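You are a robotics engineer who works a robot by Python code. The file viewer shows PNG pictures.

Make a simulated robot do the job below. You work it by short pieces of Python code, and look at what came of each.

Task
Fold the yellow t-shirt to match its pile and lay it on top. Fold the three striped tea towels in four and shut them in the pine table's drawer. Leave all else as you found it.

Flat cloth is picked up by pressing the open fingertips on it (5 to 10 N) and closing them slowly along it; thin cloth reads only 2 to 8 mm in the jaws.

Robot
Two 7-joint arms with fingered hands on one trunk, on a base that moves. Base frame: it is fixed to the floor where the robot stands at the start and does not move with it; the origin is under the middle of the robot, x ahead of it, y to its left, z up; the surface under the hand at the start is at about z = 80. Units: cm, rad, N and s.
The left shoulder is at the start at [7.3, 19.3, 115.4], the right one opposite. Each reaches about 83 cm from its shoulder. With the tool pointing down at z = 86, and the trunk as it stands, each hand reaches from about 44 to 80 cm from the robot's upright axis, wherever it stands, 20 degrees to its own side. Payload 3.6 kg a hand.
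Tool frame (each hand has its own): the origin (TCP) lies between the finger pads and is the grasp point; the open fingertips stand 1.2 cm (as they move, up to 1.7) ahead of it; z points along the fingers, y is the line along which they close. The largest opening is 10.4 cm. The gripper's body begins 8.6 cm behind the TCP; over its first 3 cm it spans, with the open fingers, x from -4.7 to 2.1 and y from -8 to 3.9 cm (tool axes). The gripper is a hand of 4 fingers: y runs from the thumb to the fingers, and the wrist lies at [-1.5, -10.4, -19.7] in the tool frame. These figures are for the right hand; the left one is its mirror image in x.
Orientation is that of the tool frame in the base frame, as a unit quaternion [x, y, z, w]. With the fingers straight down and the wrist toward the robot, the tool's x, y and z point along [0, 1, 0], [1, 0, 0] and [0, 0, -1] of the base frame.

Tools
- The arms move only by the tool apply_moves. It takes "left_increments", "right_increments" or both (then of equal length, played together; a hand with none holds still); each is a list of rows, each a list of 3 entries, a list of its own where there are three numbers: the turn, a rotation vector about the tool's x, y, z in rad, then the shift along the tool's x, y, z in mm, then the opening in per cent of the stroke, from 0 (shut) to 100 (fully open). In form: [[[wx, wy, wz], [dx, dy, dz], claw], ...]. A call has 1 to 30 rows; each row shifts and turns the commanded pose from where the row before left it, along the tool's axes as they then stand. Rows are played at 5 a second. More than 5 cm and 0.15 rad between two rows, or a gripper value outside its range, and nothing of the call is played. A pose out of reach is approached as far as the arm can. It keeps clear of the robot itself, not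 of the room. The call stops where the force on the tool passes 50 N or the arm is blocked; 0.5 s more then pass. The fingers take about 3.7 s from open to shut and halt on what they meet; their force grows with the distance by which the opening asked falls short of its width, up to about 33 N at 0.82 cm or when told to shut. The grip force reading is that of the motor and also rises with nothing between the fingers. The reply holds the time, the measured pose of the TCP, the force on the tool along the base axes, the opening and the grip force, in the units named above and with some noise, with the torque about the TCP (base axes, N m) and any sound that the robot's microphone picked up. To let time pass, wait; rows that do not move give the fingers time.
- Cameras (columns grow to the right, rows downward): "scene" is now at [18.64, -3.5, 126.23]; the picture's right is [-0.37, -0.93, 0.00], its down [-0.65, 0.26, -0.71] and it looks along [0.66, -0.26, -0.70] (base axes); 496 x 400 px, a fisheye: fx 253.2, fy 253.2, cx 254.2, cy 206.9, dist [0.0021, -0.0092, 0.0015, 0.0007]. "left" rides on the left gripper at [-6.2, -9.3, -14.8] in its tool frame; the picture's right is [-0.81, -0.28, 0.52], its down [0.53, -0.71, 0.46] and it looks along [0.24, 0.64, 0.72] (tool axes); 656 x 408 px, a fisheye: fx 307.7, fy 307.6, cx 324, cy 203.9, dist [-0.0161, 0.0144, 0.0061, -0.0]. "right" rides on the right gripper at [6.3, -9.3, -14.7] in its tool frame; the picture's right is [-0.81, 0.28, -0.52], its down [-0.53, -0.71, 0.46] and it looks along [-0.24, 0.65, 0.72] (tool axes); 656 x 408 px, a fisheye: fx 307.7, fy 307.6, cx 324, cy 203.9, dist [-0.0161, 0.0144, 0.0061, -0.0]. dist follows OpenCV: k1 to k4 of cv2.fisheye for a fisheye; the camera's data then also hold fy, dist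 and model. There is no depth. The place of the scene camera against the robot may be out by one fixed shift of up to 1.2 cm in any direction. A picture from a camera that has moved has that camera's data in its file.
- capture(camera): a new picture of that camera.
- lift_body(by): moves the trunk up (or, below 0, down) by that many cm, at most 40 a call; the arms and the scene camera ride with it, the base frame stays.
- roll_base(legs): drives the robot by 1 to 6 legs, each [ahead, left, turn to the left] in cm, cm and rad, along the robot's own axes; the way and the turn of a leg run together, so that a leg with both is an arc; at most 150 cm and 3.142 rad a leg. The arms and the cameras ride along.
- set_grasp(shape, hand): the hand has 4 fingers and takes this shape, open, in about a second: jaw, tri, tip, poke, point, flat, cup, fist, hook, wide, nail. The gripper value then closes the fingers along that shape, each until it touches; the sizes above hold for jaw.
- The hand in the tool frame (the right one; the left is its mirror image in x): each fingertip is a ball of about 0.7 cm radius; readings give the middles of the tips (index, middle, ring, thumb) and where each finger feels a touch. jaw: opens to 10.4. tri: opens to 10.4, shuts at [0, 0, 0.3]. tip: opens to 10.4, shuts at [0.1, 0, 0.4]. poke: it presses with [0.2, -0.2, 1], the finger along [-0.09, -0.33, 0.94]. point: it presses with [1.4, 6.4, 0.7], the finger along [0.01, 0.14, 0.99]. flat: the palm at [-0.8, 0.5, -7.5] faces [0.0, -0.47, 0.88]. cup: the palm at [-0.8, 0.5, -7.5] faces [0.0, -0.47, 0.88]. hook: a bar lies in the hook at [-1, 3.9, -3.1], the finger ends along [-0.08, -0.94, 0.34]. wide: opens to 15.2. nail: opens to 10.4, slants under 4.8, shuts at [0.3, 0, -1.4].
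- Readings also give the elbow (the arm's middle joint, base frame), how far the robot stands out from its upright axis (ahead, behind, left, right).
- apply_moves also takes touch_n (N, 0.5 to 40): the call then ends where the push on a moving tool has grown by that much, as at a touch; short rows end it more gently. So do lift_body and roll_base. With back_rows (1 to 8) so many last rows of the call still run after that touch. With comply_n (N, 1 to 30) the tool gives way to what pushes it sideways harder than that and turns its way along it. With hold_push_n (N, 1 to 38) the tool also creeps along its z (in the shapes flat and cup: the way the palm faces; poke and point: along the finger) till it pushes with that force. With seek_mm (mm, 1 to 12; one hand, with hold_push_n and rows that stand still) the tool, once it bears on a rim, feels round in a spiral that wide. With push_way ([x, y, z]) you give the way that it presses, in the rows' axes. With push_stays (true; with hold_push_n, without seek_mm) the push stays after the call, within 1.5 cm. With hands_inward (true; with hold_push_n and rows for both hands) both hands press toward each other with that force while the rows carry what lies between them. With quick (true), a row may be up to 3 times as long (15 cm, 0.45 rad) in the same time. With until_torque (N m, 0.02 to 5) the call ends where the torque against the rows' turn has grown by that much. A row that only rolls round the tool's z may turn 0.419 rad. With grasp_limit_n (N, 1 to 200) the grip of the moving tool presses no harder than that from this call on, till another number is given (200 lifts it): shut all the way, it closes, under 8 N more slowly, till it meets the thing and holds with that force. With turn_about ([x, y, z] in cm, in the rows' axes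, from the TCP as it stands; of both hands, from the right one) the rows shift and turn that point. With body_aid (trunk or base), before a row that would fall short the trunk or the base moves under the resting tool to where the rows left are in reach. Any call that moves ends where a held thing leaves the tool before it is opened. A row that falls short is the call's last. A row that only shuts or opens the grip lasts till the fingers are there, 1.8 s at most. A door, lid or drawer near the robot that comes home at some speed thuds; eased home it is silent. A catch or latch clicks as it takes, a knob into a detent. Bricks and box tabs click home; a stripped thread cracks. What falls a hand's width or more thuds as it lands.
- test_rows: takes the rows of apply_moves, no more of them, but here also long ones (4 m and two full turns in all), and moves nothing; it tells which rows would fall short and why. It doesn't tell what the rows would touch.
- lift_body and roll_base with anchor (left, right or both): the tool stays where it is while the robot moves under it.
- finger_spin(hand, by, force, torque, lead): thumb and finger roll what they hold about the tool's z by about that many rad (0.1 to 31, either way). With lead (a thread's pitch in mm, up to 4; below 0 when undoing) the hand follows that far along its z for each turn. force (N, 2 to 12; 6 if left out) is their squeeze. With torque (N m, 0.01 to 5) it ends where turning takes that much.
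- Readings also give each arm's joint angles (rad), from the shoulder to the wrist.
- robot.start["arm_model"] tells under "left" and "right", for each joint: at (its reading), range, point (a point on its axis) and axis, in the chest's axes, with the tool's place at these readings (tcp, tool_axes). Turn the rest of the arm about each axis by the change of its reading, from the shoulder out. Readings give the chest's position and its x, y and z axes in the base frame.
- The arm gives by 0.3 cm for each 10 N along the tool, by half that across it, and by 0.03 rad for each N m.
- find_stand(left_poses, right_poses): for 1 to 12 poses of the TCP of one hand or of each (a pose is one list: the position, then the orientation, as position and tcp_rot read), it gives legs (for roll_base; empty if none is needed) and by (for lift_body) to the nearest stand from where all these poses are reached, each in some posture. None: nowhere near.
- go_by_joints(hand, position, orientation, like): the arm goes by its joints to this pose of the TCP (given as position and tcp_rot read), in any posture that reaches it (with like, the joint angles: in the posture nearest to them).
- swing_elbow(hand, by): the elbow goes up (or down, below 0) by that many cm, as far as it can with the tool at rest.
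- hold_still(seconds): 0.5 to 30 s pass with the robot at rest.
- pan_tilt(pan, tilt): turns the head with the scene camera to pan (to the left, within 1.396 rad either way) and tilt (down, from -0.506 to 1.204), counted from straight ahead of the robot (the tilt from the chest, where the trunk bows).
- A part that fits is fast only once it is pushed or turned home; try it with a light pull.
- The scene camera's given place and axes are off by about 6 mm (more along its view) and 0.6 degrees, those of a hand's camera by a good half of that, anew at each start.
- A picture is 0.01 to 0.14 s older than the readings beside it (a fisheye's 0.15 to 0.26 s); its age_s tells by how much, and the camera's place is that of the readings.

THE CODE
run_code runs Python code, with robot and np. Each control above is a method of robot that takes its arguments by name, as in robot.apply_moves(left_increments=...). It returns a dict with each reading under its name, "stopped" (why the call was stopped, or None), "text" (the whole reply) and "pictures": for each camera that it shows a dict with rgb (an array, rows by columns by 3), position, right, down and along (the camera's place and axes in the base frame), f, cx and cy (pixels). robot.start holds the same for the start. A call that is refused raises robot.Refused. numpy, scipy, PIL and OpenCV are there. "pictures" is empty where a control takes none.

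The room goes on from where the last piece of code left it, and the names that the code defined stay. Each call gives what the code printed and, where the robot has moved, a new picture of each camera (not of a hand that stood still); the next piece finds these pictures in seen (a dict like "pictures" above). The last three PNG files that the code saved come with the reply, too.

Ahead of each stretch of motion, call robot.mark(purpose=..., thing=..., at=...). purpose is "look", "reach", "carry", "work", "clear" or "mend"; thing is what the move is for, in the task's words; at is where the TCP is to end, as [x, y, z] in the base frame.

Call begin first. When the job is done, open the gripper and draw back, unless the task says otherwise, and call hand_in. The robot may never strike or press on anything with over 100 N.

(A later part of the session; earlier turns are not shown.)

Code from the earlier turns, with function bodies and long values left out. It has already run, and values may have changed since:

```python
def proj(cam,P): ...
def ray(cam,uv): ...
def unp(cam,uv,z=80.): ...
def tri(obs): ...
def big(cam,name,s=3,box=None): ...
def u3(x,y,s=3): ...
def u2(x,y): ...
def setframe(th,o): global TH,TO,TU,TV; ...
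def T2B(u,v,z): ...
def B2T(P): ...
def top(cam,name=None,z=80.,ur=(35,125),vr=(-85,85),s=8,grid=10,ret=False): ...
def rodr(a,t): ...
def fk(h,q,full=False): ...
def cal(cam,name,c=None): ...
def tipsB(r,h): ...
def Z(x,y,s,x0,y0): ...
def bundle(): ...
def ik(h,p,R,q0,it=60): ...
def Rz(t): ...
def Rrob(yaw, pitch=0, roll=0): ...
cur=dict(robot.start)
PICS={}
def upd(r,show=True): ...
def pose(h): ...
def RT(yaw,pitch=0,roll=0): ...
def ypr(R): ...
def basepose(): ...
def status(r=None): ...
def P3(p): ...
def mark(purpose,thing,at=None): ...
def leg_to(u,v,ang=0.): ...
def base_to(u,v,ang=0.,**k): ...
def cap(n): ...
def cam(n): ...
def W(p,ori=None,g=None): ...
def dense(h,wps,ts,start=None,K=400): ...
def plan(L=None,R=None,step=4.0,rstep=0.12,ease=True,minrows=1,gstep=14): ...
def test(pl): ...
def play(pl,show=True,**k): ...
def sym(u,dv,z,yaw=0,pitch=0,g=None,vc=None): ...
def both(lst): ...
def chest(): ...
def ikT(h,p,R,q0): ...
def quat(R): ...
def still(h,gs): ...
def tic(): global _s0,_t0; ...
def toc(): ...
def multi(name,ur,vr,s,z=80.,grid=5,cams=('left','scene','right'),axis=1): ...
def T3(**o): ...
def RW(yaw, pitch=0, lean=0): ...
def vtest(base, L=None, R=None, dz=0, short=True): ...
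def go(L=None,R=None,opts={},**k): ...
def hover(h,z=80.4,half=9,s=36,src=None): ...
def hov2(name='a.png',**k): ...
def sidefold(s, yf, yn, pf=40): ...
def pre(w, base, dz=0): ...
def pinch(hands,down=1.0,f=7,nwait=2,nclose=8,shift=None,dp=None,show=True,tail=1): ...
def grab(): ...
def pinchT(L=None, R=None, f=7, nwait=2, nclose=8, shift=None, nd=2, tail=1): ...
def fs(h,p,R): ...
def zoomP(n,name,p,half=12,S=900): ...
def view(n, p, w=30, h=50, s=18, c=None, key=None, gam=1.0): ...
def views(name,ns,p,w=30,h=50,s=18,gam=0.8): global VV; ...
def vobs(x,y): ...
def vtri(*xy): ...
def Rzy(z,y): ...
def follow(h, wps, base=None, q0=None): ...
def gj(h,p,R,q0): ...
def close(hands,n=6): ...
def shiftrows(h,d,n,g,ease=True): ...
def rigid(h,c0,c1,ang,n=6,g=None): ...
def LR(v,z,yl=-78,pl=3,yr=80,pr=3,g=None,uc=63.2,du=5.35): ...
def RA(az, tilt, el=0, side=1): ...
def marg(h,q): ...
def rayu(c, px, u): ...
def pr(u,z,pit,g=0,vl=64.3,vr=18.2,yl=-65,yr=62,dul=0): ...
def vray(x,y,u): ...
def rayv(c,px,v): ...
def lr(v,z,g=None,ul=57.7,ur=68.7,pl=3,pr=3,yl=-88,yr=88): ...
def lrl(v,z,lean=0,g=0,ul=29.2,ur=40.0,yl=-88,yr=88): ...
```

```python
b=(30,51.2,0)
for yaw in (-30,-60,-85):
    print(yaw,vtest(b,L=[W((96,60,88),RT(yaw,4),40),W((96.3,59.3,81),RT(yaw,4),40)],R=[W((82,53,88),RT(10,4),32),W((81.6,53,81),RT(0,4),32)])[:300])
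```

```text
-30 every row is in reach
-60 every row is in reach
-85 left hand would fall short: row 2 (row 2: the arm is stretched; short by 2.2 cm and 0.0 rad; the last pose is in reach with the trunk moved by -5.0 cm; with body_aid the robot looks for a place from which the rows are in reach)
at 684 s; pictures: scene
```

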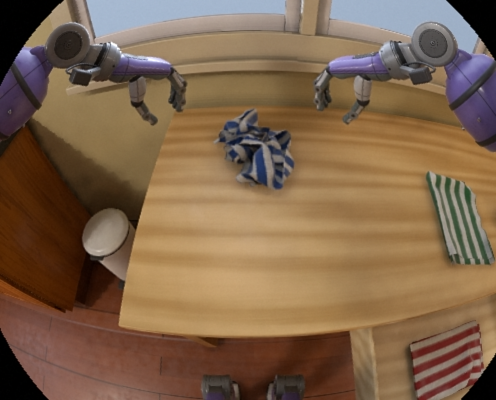

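```python
b0=basepose()
for yaw in (-20,-40,-55):
    print(yaw,vtest(b0,L=[W((95,61,88),RT(yaw,4),40),W((96.3,59.3,81),RT(yaw,4),40)])[:200], follow('left',[W((96.3,59.3,81),RT(yaw,4),40)])[1])
```

```text
-20 every row is in reach [ 1.85  0.42 -1.68  1.07  1.11 -0.64  0.56]
-40 every row is in reach [ 1.8   0.4  -1.53  0.88  1.61 -0.65 -0.3 ]
-55 every row is in reach [ 1.78  0.28 -1.4   0.58  1.89 -0.85 -0.91]
at 684 s; pictures: scene
```

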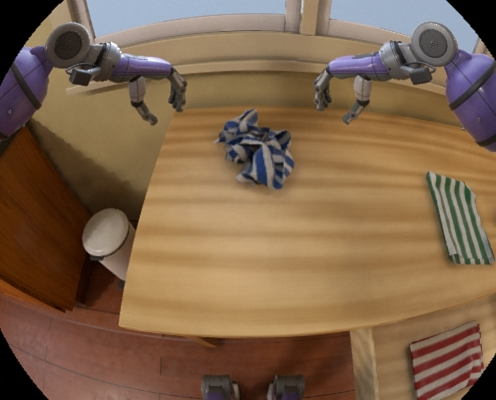

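```python
tic()
mark('reach','blue striped tea towel, the two corners of its white long edge',(96.3,59.5,81.5))
r=go(L=[W((90,65,95),RT(-52,5),40),W((94.5,62.5,88),RT(-52,4),40)],R=[W((81,45,96),RT(30,5),34),W((80,52.5,88.5),RT(8,4),32)])
toc()
```

```text
L [94.4 62.5 88. ] ypr [-52.   4.   0.] w 4.02 gf 0.0 F [-0.3 -0.1  0.2] q [1.87, 0.53, -1.43, 1.0, 1.77, -0.86, -0.59] elb [ 61.  83. 110.]
  R [80.  52.5 88.5] ypr [8. 4. 0.] w 3.35 gf 0.1 F [-0.7 -0.9  0.6] q [1.61, 0.39, -1.27, 1.87, 0.51, -1.51, 1.16] elb [ 60.  22. 102.]
  base [ 2.5787e+01  5.1185e+01 -8.0000e-03] t 686.1 chest [ 31.6  51.  116.1]
wall 2 s for sim 2.0 s; now 11:57
at 686 s; pictures: scene, right, left
```

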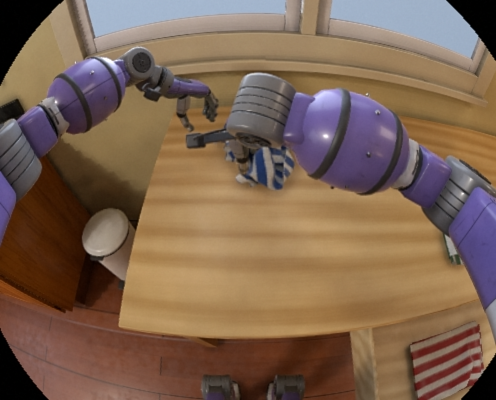

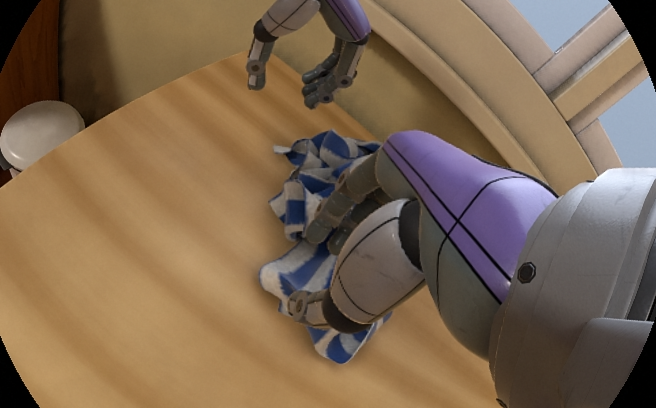

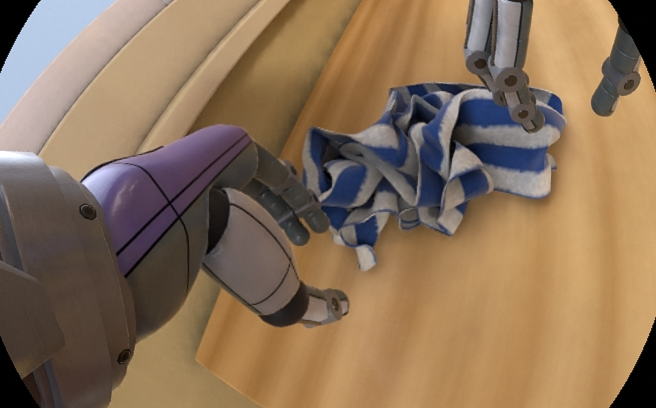

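```python
PL0=cam('left'); PS0=cam('scene'); PR0=cam('right')
grab()
views('a.png',['left',PL0,'right'],(96.5,58.5,82),w=12,h=12,s=52,gam=0.7)
views('b.png',['left',PL0,'right'],(82.5,52,81),w=12,h=12,s=52,gam=0.7)
```

```text
at 686 s; pictures: a.png, b.png
```

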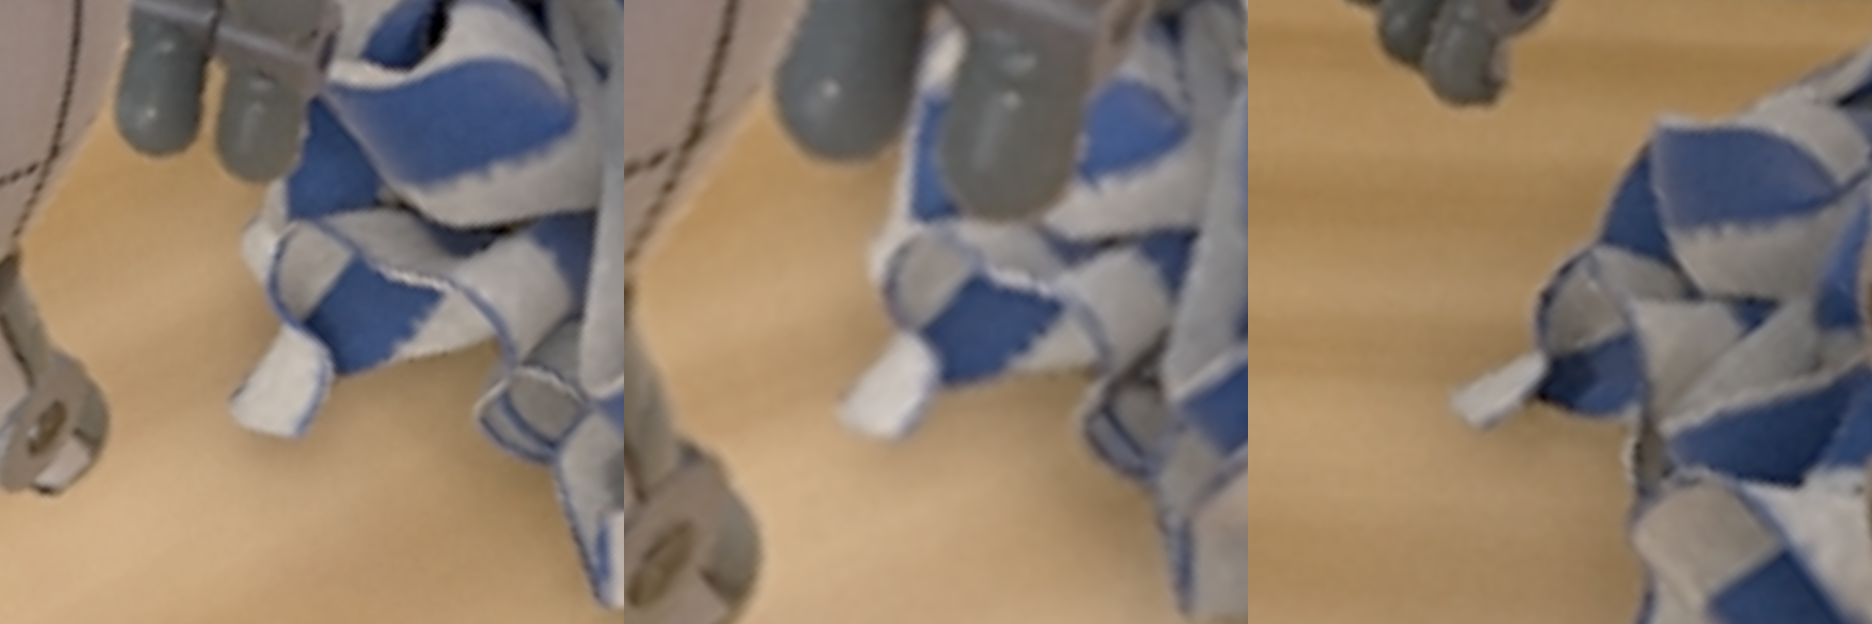

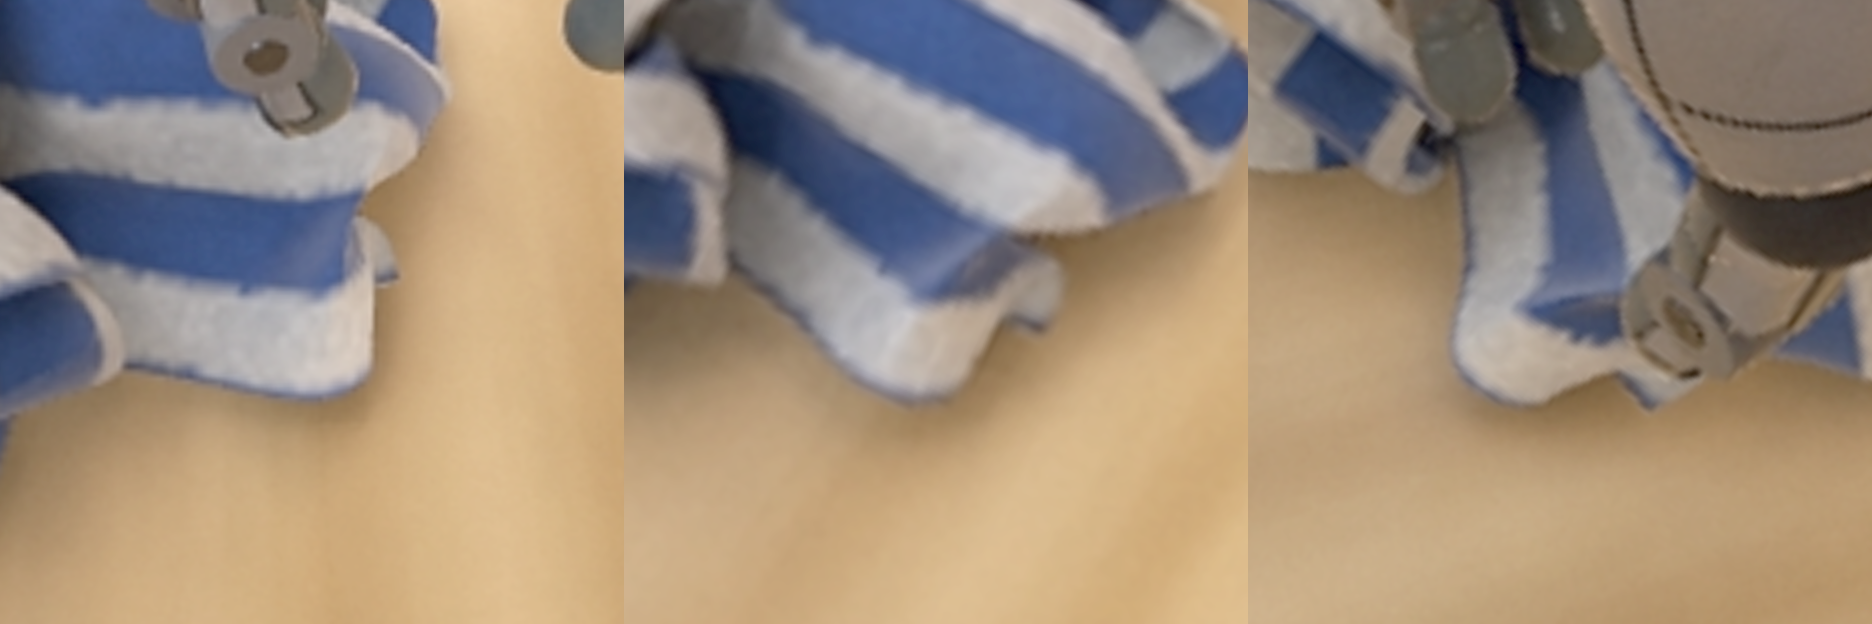

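```python
views('a.png',['left',PL0,'right'],(96.5,58.5,82),w=12,h=12,s=52,gam=0.7)
print('tip'); vtri((300,435),(895,438),(1480,427))
print('tab left'); vtri((232,405),(838,410),(1452,408))
print('root'); vtri((295,325),(912,335),(1543,355))
print('arch top'); vtri((305,222),(935,228),(1590,252))
print('arch mid'); vtri((385,272),(1000,275),(1632,305))
print('far white'); vtri((247,245),(873,262))
views('b.png',['left',PL0,'right'],(82.5,52,81),w=12,h=12,s=52,gam=0.7)
print('E tip'); vtri((398,278),(1045,328),(1650,407))
print('E ridge at edge'); vtri((355,385),(935,400),(1490,395))
print('E ridge 1/2'); vtri((340,288),(925,300),(1520,310))
```

```text
tip
[95.1 59.9 80.4] [[-0.6, 2.8], [1.1, -0.9], [1.3, -0.5]]
tab left
[96.7 60.5 79.7] [[0.6, 3.2], [1.1, 0.1], [3.0, -0.8]]
root
[97.  58.7 80.8] [[0.9, 2.6], [0.6, 0.0], [2.4, -0.7]]
arch top
[97.9 57.8 82.7] [[1.0, 1.5], [0.2, 0.4], [1.8, -0.5]]
arch mid
[96.3 57.1 82.5] [[-0.7, 1.2], [0.9, -0.4], [0.6, -0.4]]
far white
[100.5  57.9  79.5] [[0.1, 1.7], [-0.1, -1.1]]
E tip
[80.6 50.8 80.1] [[0.9, 1.7], [0.9, 0.4], [2.9, -1.1]]
E ridge at edge
[81.6 53.6 80.6] [[1.7, 1.7], [-0.1, 0.6], [2.8, -0.2]]
E ridge 1/2
[82.  52.9 82.7] [[0.3, 2.1], [1.5, 0.0], [2.8, -1.6]]
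at 686 s; pictures: a.png, b.png
```

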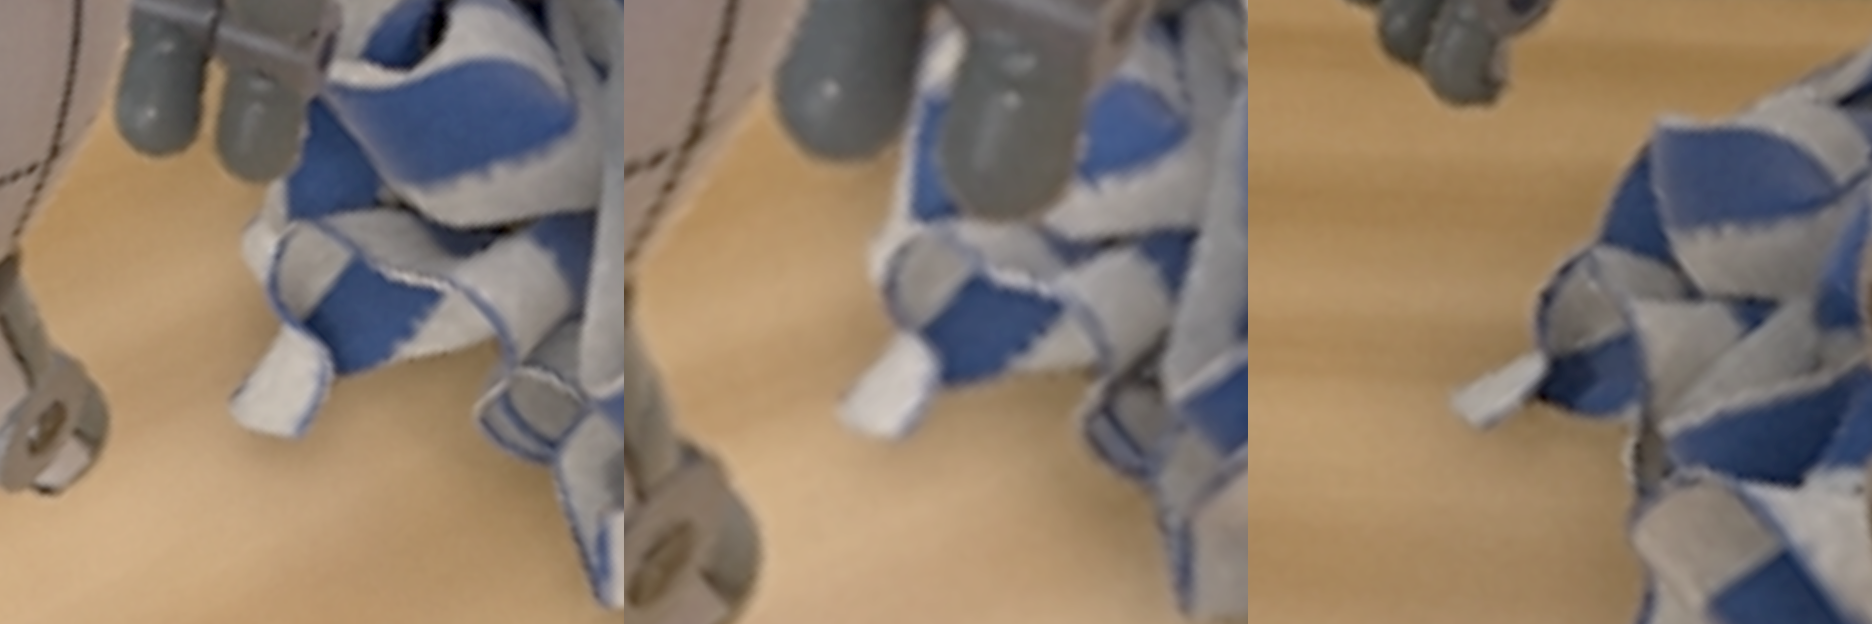

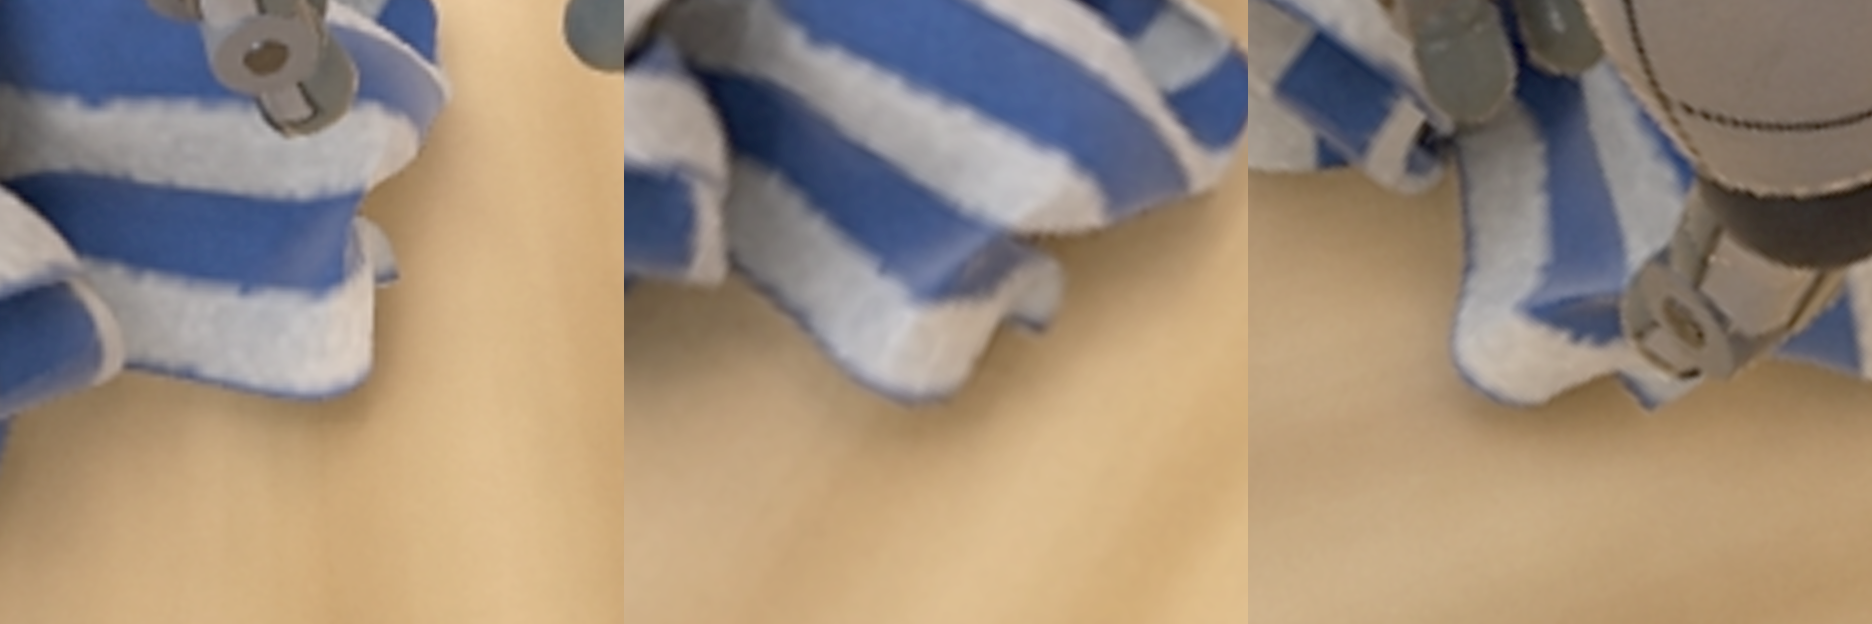

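```python
tic()
r=go(L=[W((95.7,59.6,86),RT(-55,4),29),W((96.2,58.7,84.2),RT(-55,4),29)],R=[W((81.3,52.7,86),RT(3,4),28),W((81.8,52.7,84),RT(2,4),28)])
print(B2T(tipsB(cur,'left')).round(1),B2T(tipsB(cur,'right')).round(1))
toc()
```

```text
L [96.2 58.7 84.2] ypr [-55.   4.  -0.] w 3.15 gf 3.4 F [-0.1 -0.3  0.4] q [1.82, 0.32, -1.38, 0.68, 1.83, -0.88, -0.79] elb [ 63.  77. 108.]
  R [81.7 52.7 83.9] ypr [2. 4. 0.] w 2.93 gf 0.1 F [-0.9 -0.2  0.7] q [1.56, 0.33, -1.32, 1.73, 0.42, -1.47, 1.25] elb [ 60.  24. 101.]
  base [ 2.5787e+01  5.1185e+01 -8.0000e-03] t 687.0 chest [ 31.6  51.  116.1]
[[97.  56.6 83.9]
 [98.5 57.5 83.9]
 [99.7 58.5 84.3]
 [95.  60.4 83.9]] [[83.9 53.3 83.6]
 [83.9 51.7 83.6]
 [84.  49.9 84.1]
 [79.5 52.6 83.5]]
wall 2 s for sim 0.9 s; now 11:58
at 687 s; pictures: scene, right, left
```

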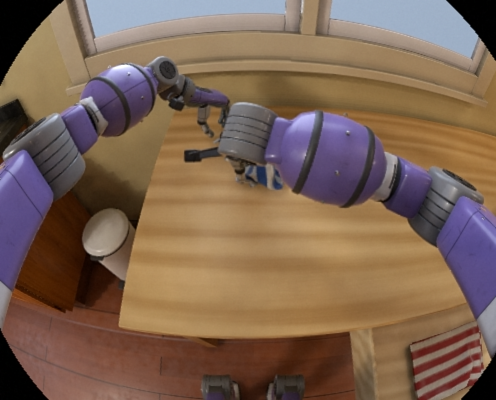

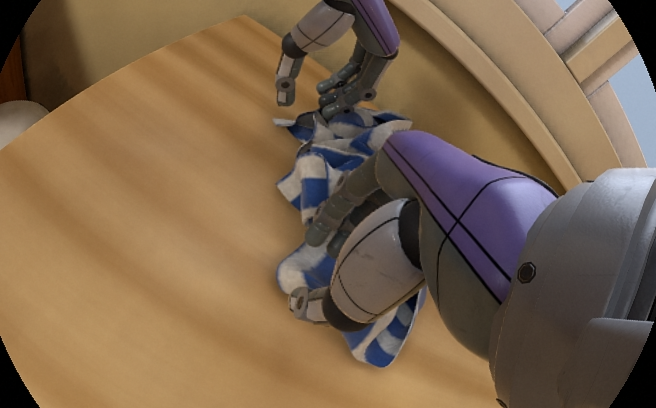

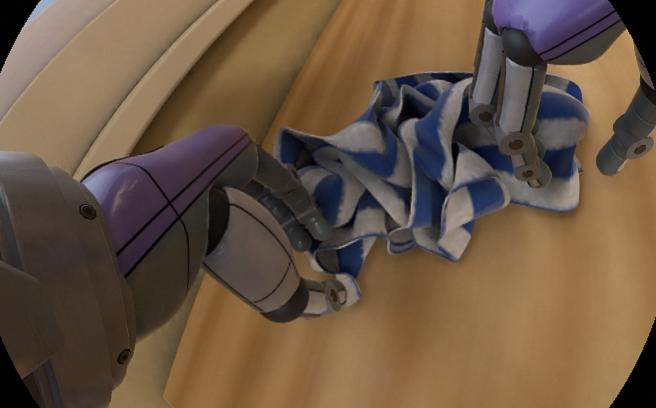

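```python
grab()
views('a.png',['left','right'],(96.5,58.5,82),w=12,h=12,s=52,gam=0.7)
views('b.png',['left','right'],(82.5,52,81),w=12,h=12,s=52,gam=0.7)
```

```text
at 687 s; pictures: a.png, b.png
```

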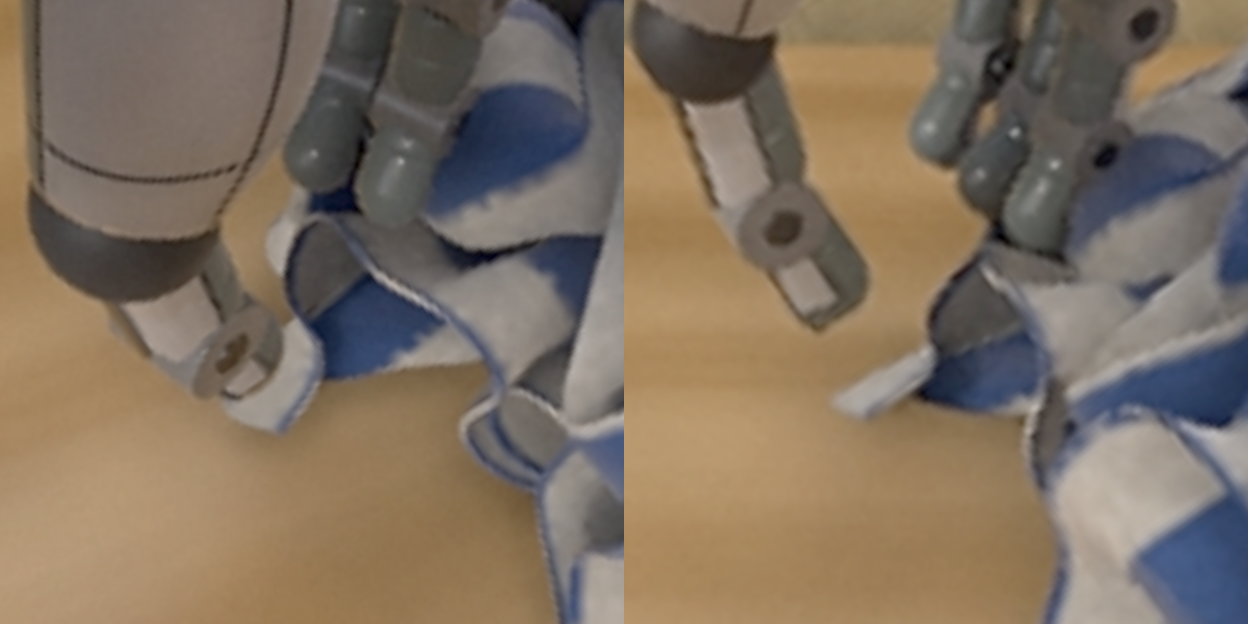

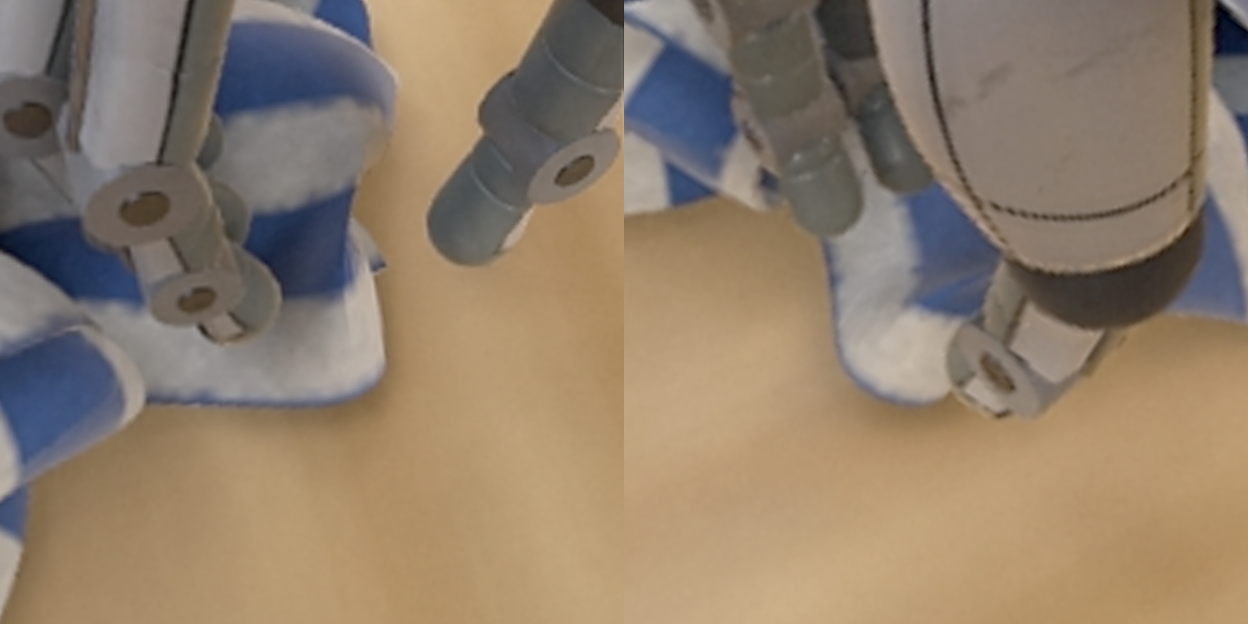

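```python
tic()
r=pinchT(L=((96.2,58.6,81.5),None),R=((81.7,52.2,81.4),None),f=6,nwait=3,nclose=7,tail=2)
toc()
```

```text
L [96.3 58.6 81.3] ypr [-55.   4.   0.] w 0.97 gf 11.9 F [0.7 0.2 6.1] q [1.76, 0.27, -1.35, 0.59, 1.82, -0.86, -0.88] elb [ 63.  75. 106.]
  R [81.8 52.3 81.1] ypr [2. 4. 0.] w 0.76 gf 11.5 F [-0.9 -0.8  6.5] q [1.51, 0.34, -1.34, 1.7, 0.36, -1.41, 1.25] elb [59. 24. 99.]
  base [ 2.5787e+01  5.1185e+01 -8.0000e-03] t 692.6 chest [ 31.5  51.  116.2]
left_increments [[-0.56, 1.1, 0.2], [1.17, 1.1, 0.3], [2.75, 0.88, 0.01], [-0.11, -0.52, 0.12]]
right_increments [[0.64, 0.94, 0.29], [-1.1, 1.11, 0.23], [-2.84, 0.58, 0.02], [0.04, -0.58, 0.07]]
wall 24 s for sim 5.6 s; now 11:59
at 693 s; pictures: scene, right, left
```

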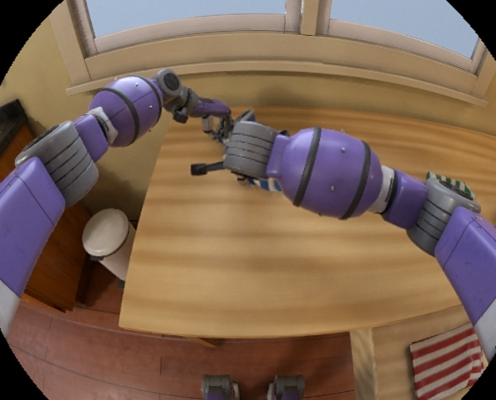

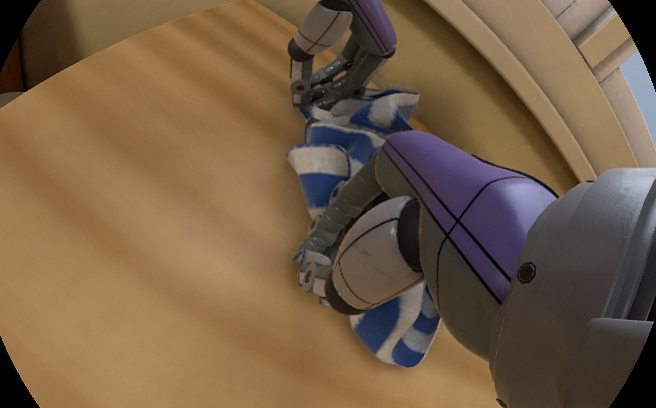

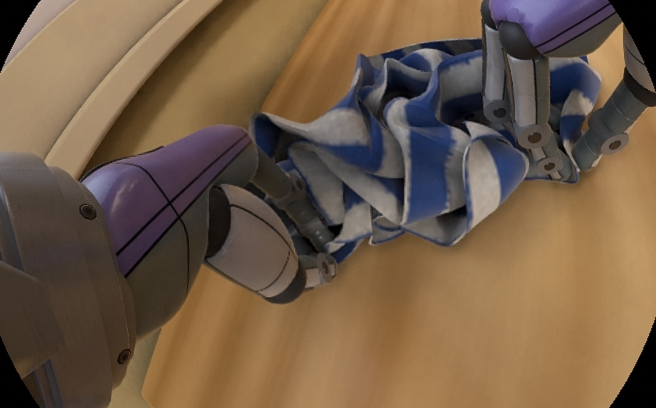

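```python
grab()
views('a.png',['left','right'],(96.5,58.5,82),w=12,h=12,s=52,gam=0.7)
views('b.png',['left','right'],(82.5,52,81),w=12,h=12,s=52,gam=0.7)
```

```text
at 693 s; pictures: a.png, b.png
```

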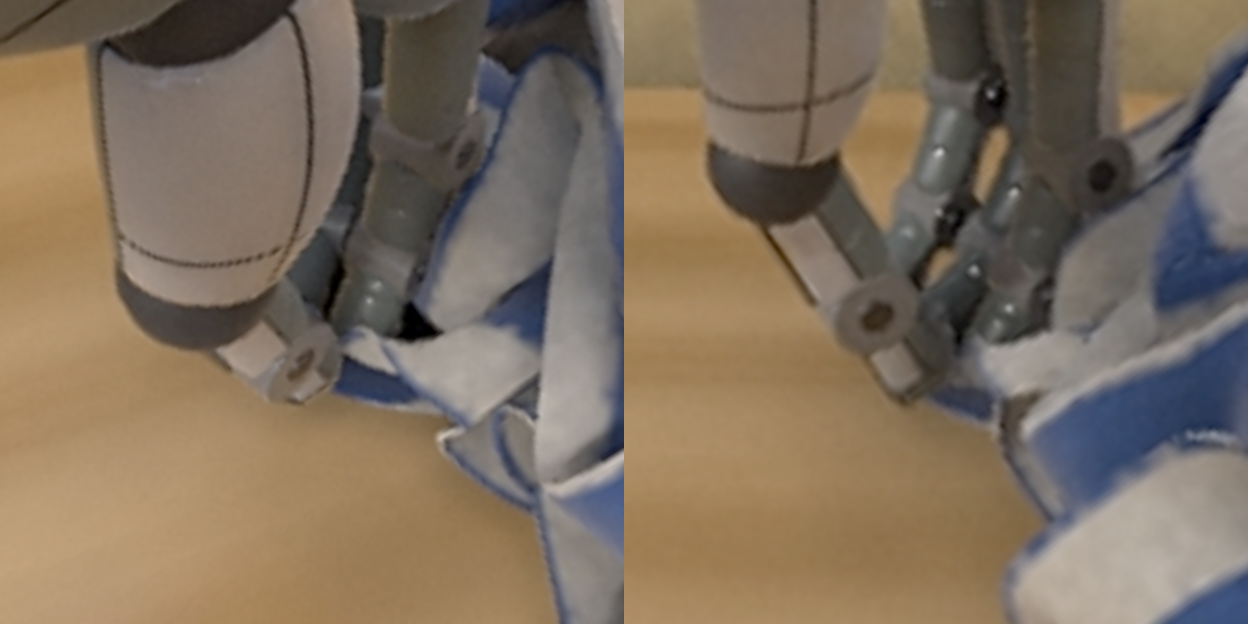

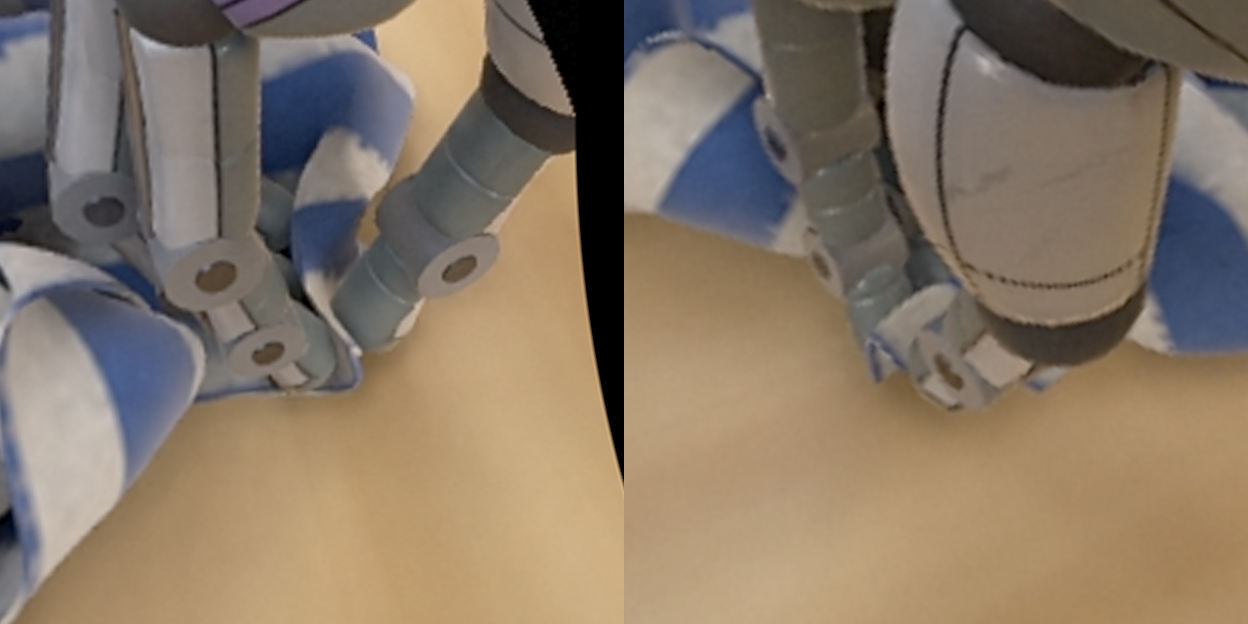

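```python
tic()
mark('work','blue striped tea towel: hang it flat from its long edge',(72,33,116))
r=go(L=[W((95.7,60.5,86),RT(-55,4),0),W((88,66,99),RT(-60,5),0),W((76,67,111),RW(-65,10),0),W((72,67,117),RW(-65,15),0)],
     R=[W((79.5,53,86),RT(6,4),0),W((73,46,98),RT(35,5),0),W((72,36,110),RW(60,10),0),W((72,33,117),RW(65,15),0)],step=3.2)
toc()
```

```text
L [ 72.1  67.1 116.8] ypr [-66.   6.  14.] w 0.95 gf 11.9 F [ 0.   0.2 -0.1] q [2.33, 1.12, -1.17, 2.01, 1.86, -1.3, -0.2] elb [ 49.  97. 120.]
  R [ 72.   33.  116.8] ypr [ 66.   6. -13.] w 0.64 gf 11.7 F [-0.6 -0.3  0.1] q [2.02, 1.04, -0.77, 1.98, 1.78, -1.48, -0.21] elb [ 50.   6. 116.]
  base [ 2.5787e+01  5.1185e+01 -8.0000e-03] t 697.1 chest [ 31.6  51.  116.1]
wall 18 s for sim 4.5 s; now 12:00
at 697 s; pictures: scene, right, left
```

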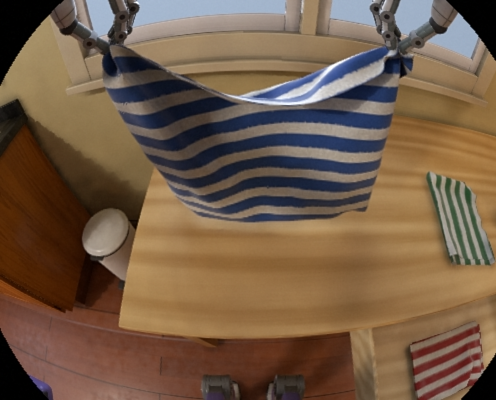

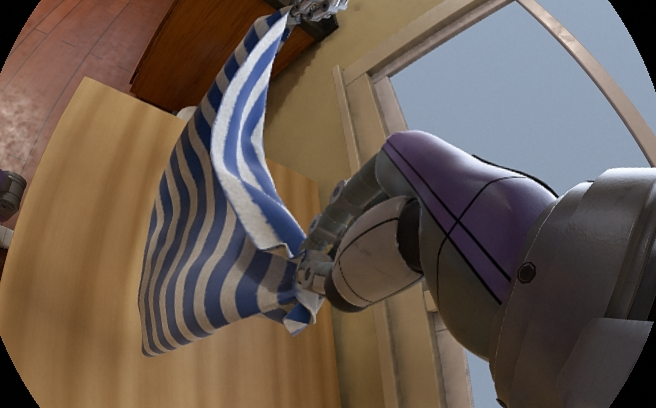

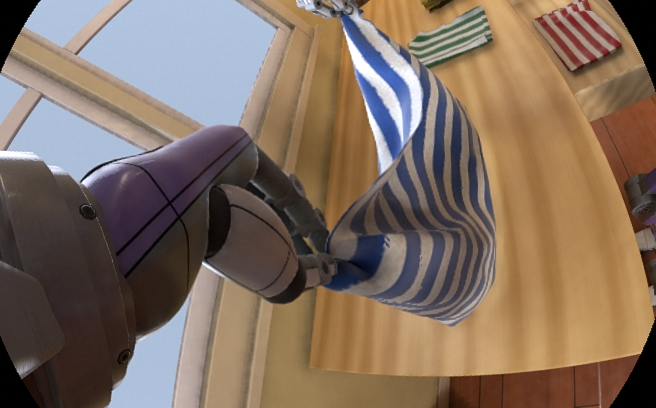

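```python
grab()
for n in ['scene','right','left']: PICS[n]=robot.capture(camera=n)['pictures'][n]
big(PICS['scene'],'a.png',2.4)
views('b.png',['left','scene','right'],(72,50,100),w=56,h=50,s=11)
```

```text
at 700 s; pictures: a.png, b.png
```

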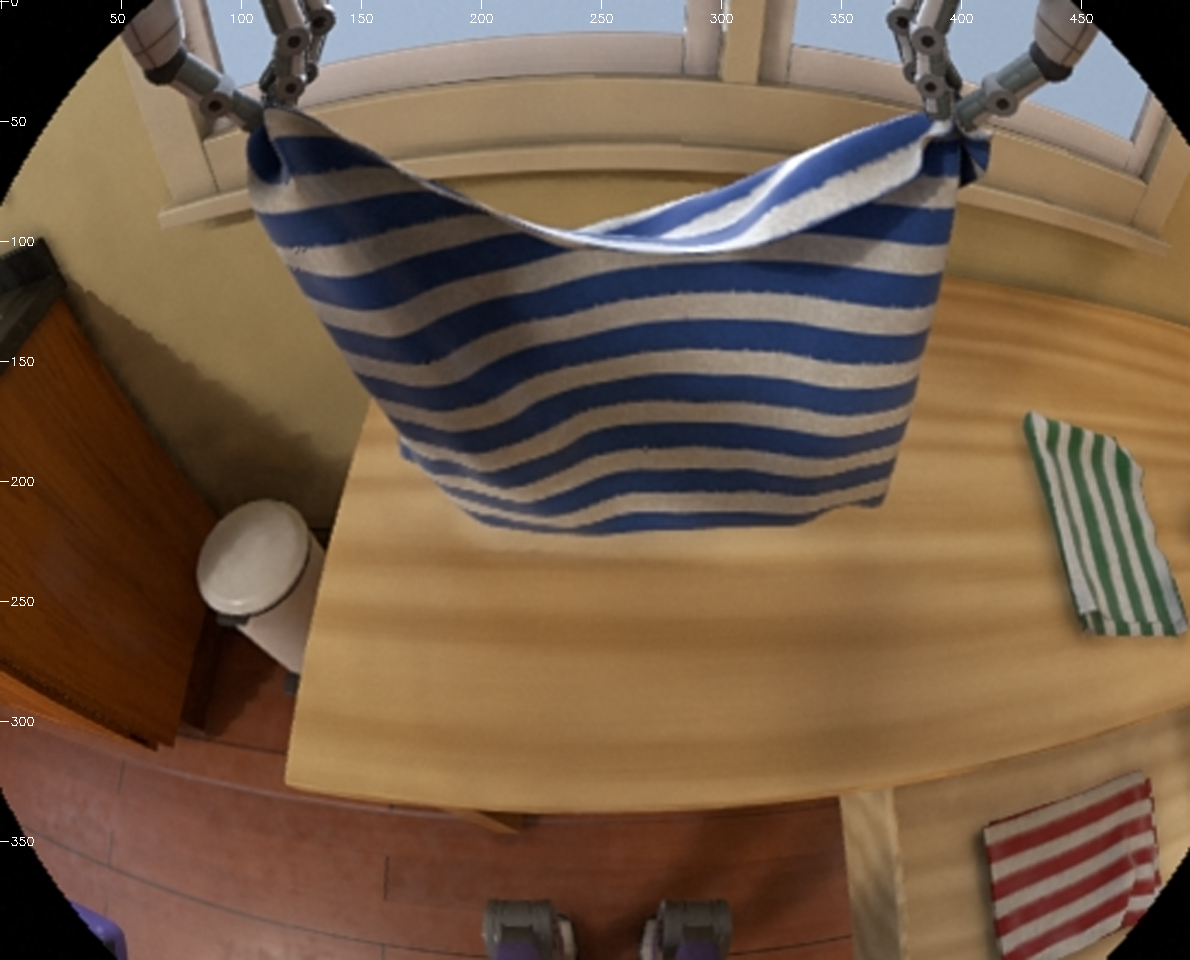

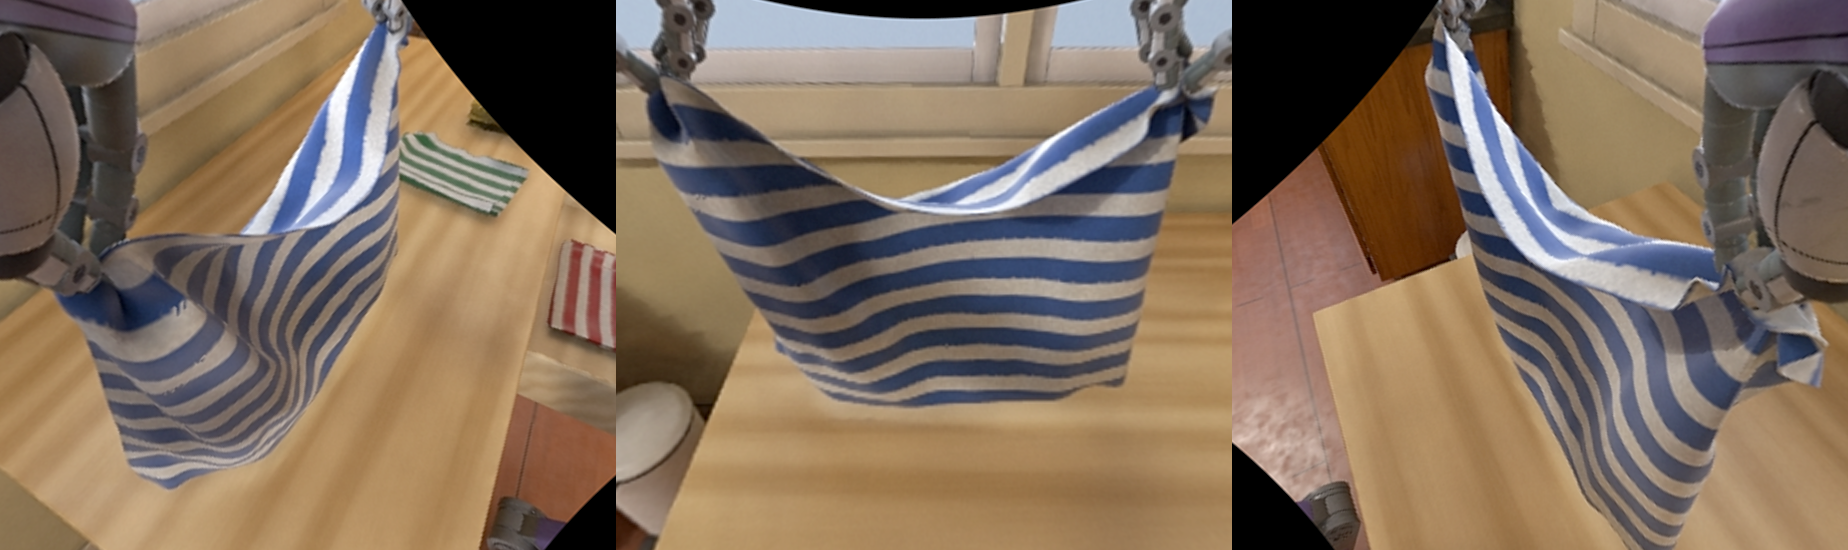

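```python
tic()
r=go(L=[W((72,69,118.5),RW(-72,15),0)],R=[W((72,28,118.5),RW(72,15),0)],step=2)
toc()
```

```text
L [ 72.   68.9 118.4] ypr [-73.   5.  14.] w 0.95 gf 12.1 F [-0.2 -2.5 -0.1] q [2.33, 1.11, -1.13, 1.91, 1.97, -1.39, -0.39] elb [ 49.  97. 120.]
  R [ 72.   28.1 118.5] ypr [ 73.   4. -14.] w 0.6 gf 12.0 F [-1.   2.2  0.7] q [2.03, 1.07, -0.72, 1.82, 1.9, -1.6, -0.48] elb [ 49.   5. 116.]
  base [ 2.5787e+01  5.1185e+01 -8.0000e-03] t 703.6 chest [ 31.6  51.  116.1]
wall 8 s for sim 6.5 s; now 12:00
at 704 s; pictures: scene, right, left
```

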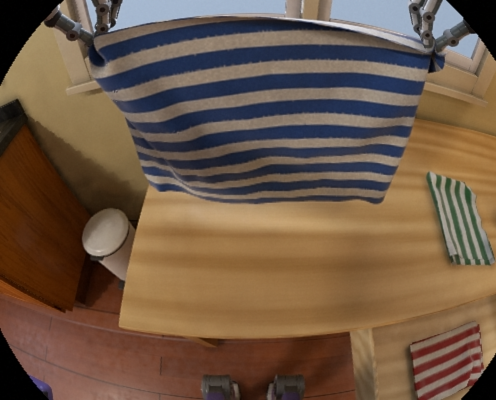

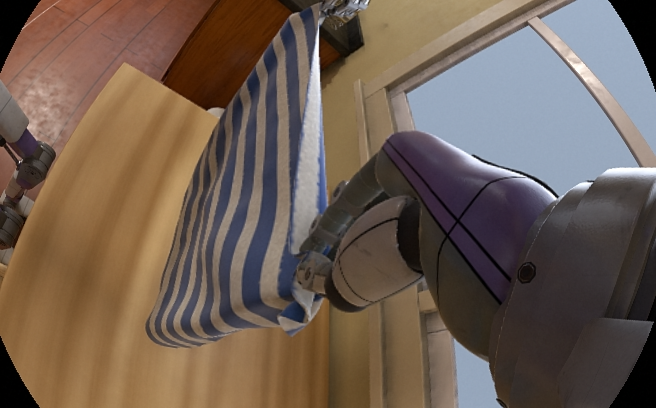

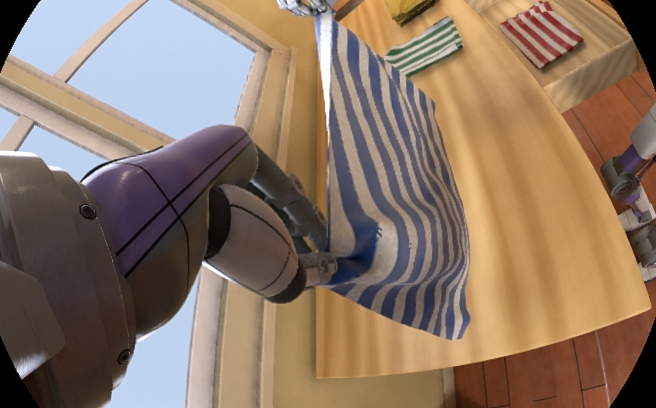

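```python
grab()
for n in ['scene','right','left']: PICS[n]=robot.capture(camera=n)['pictures'][n]
big(PICS['scene'],'a.png',2.4)
big(PICS['left'],'b.png',2.4,(230,0,590,408)); big(PICS['right'],'c.png',2.4,(70,0,430,408))
```

```text
at 706 s; pictures: a.png, b.png, c.png
```

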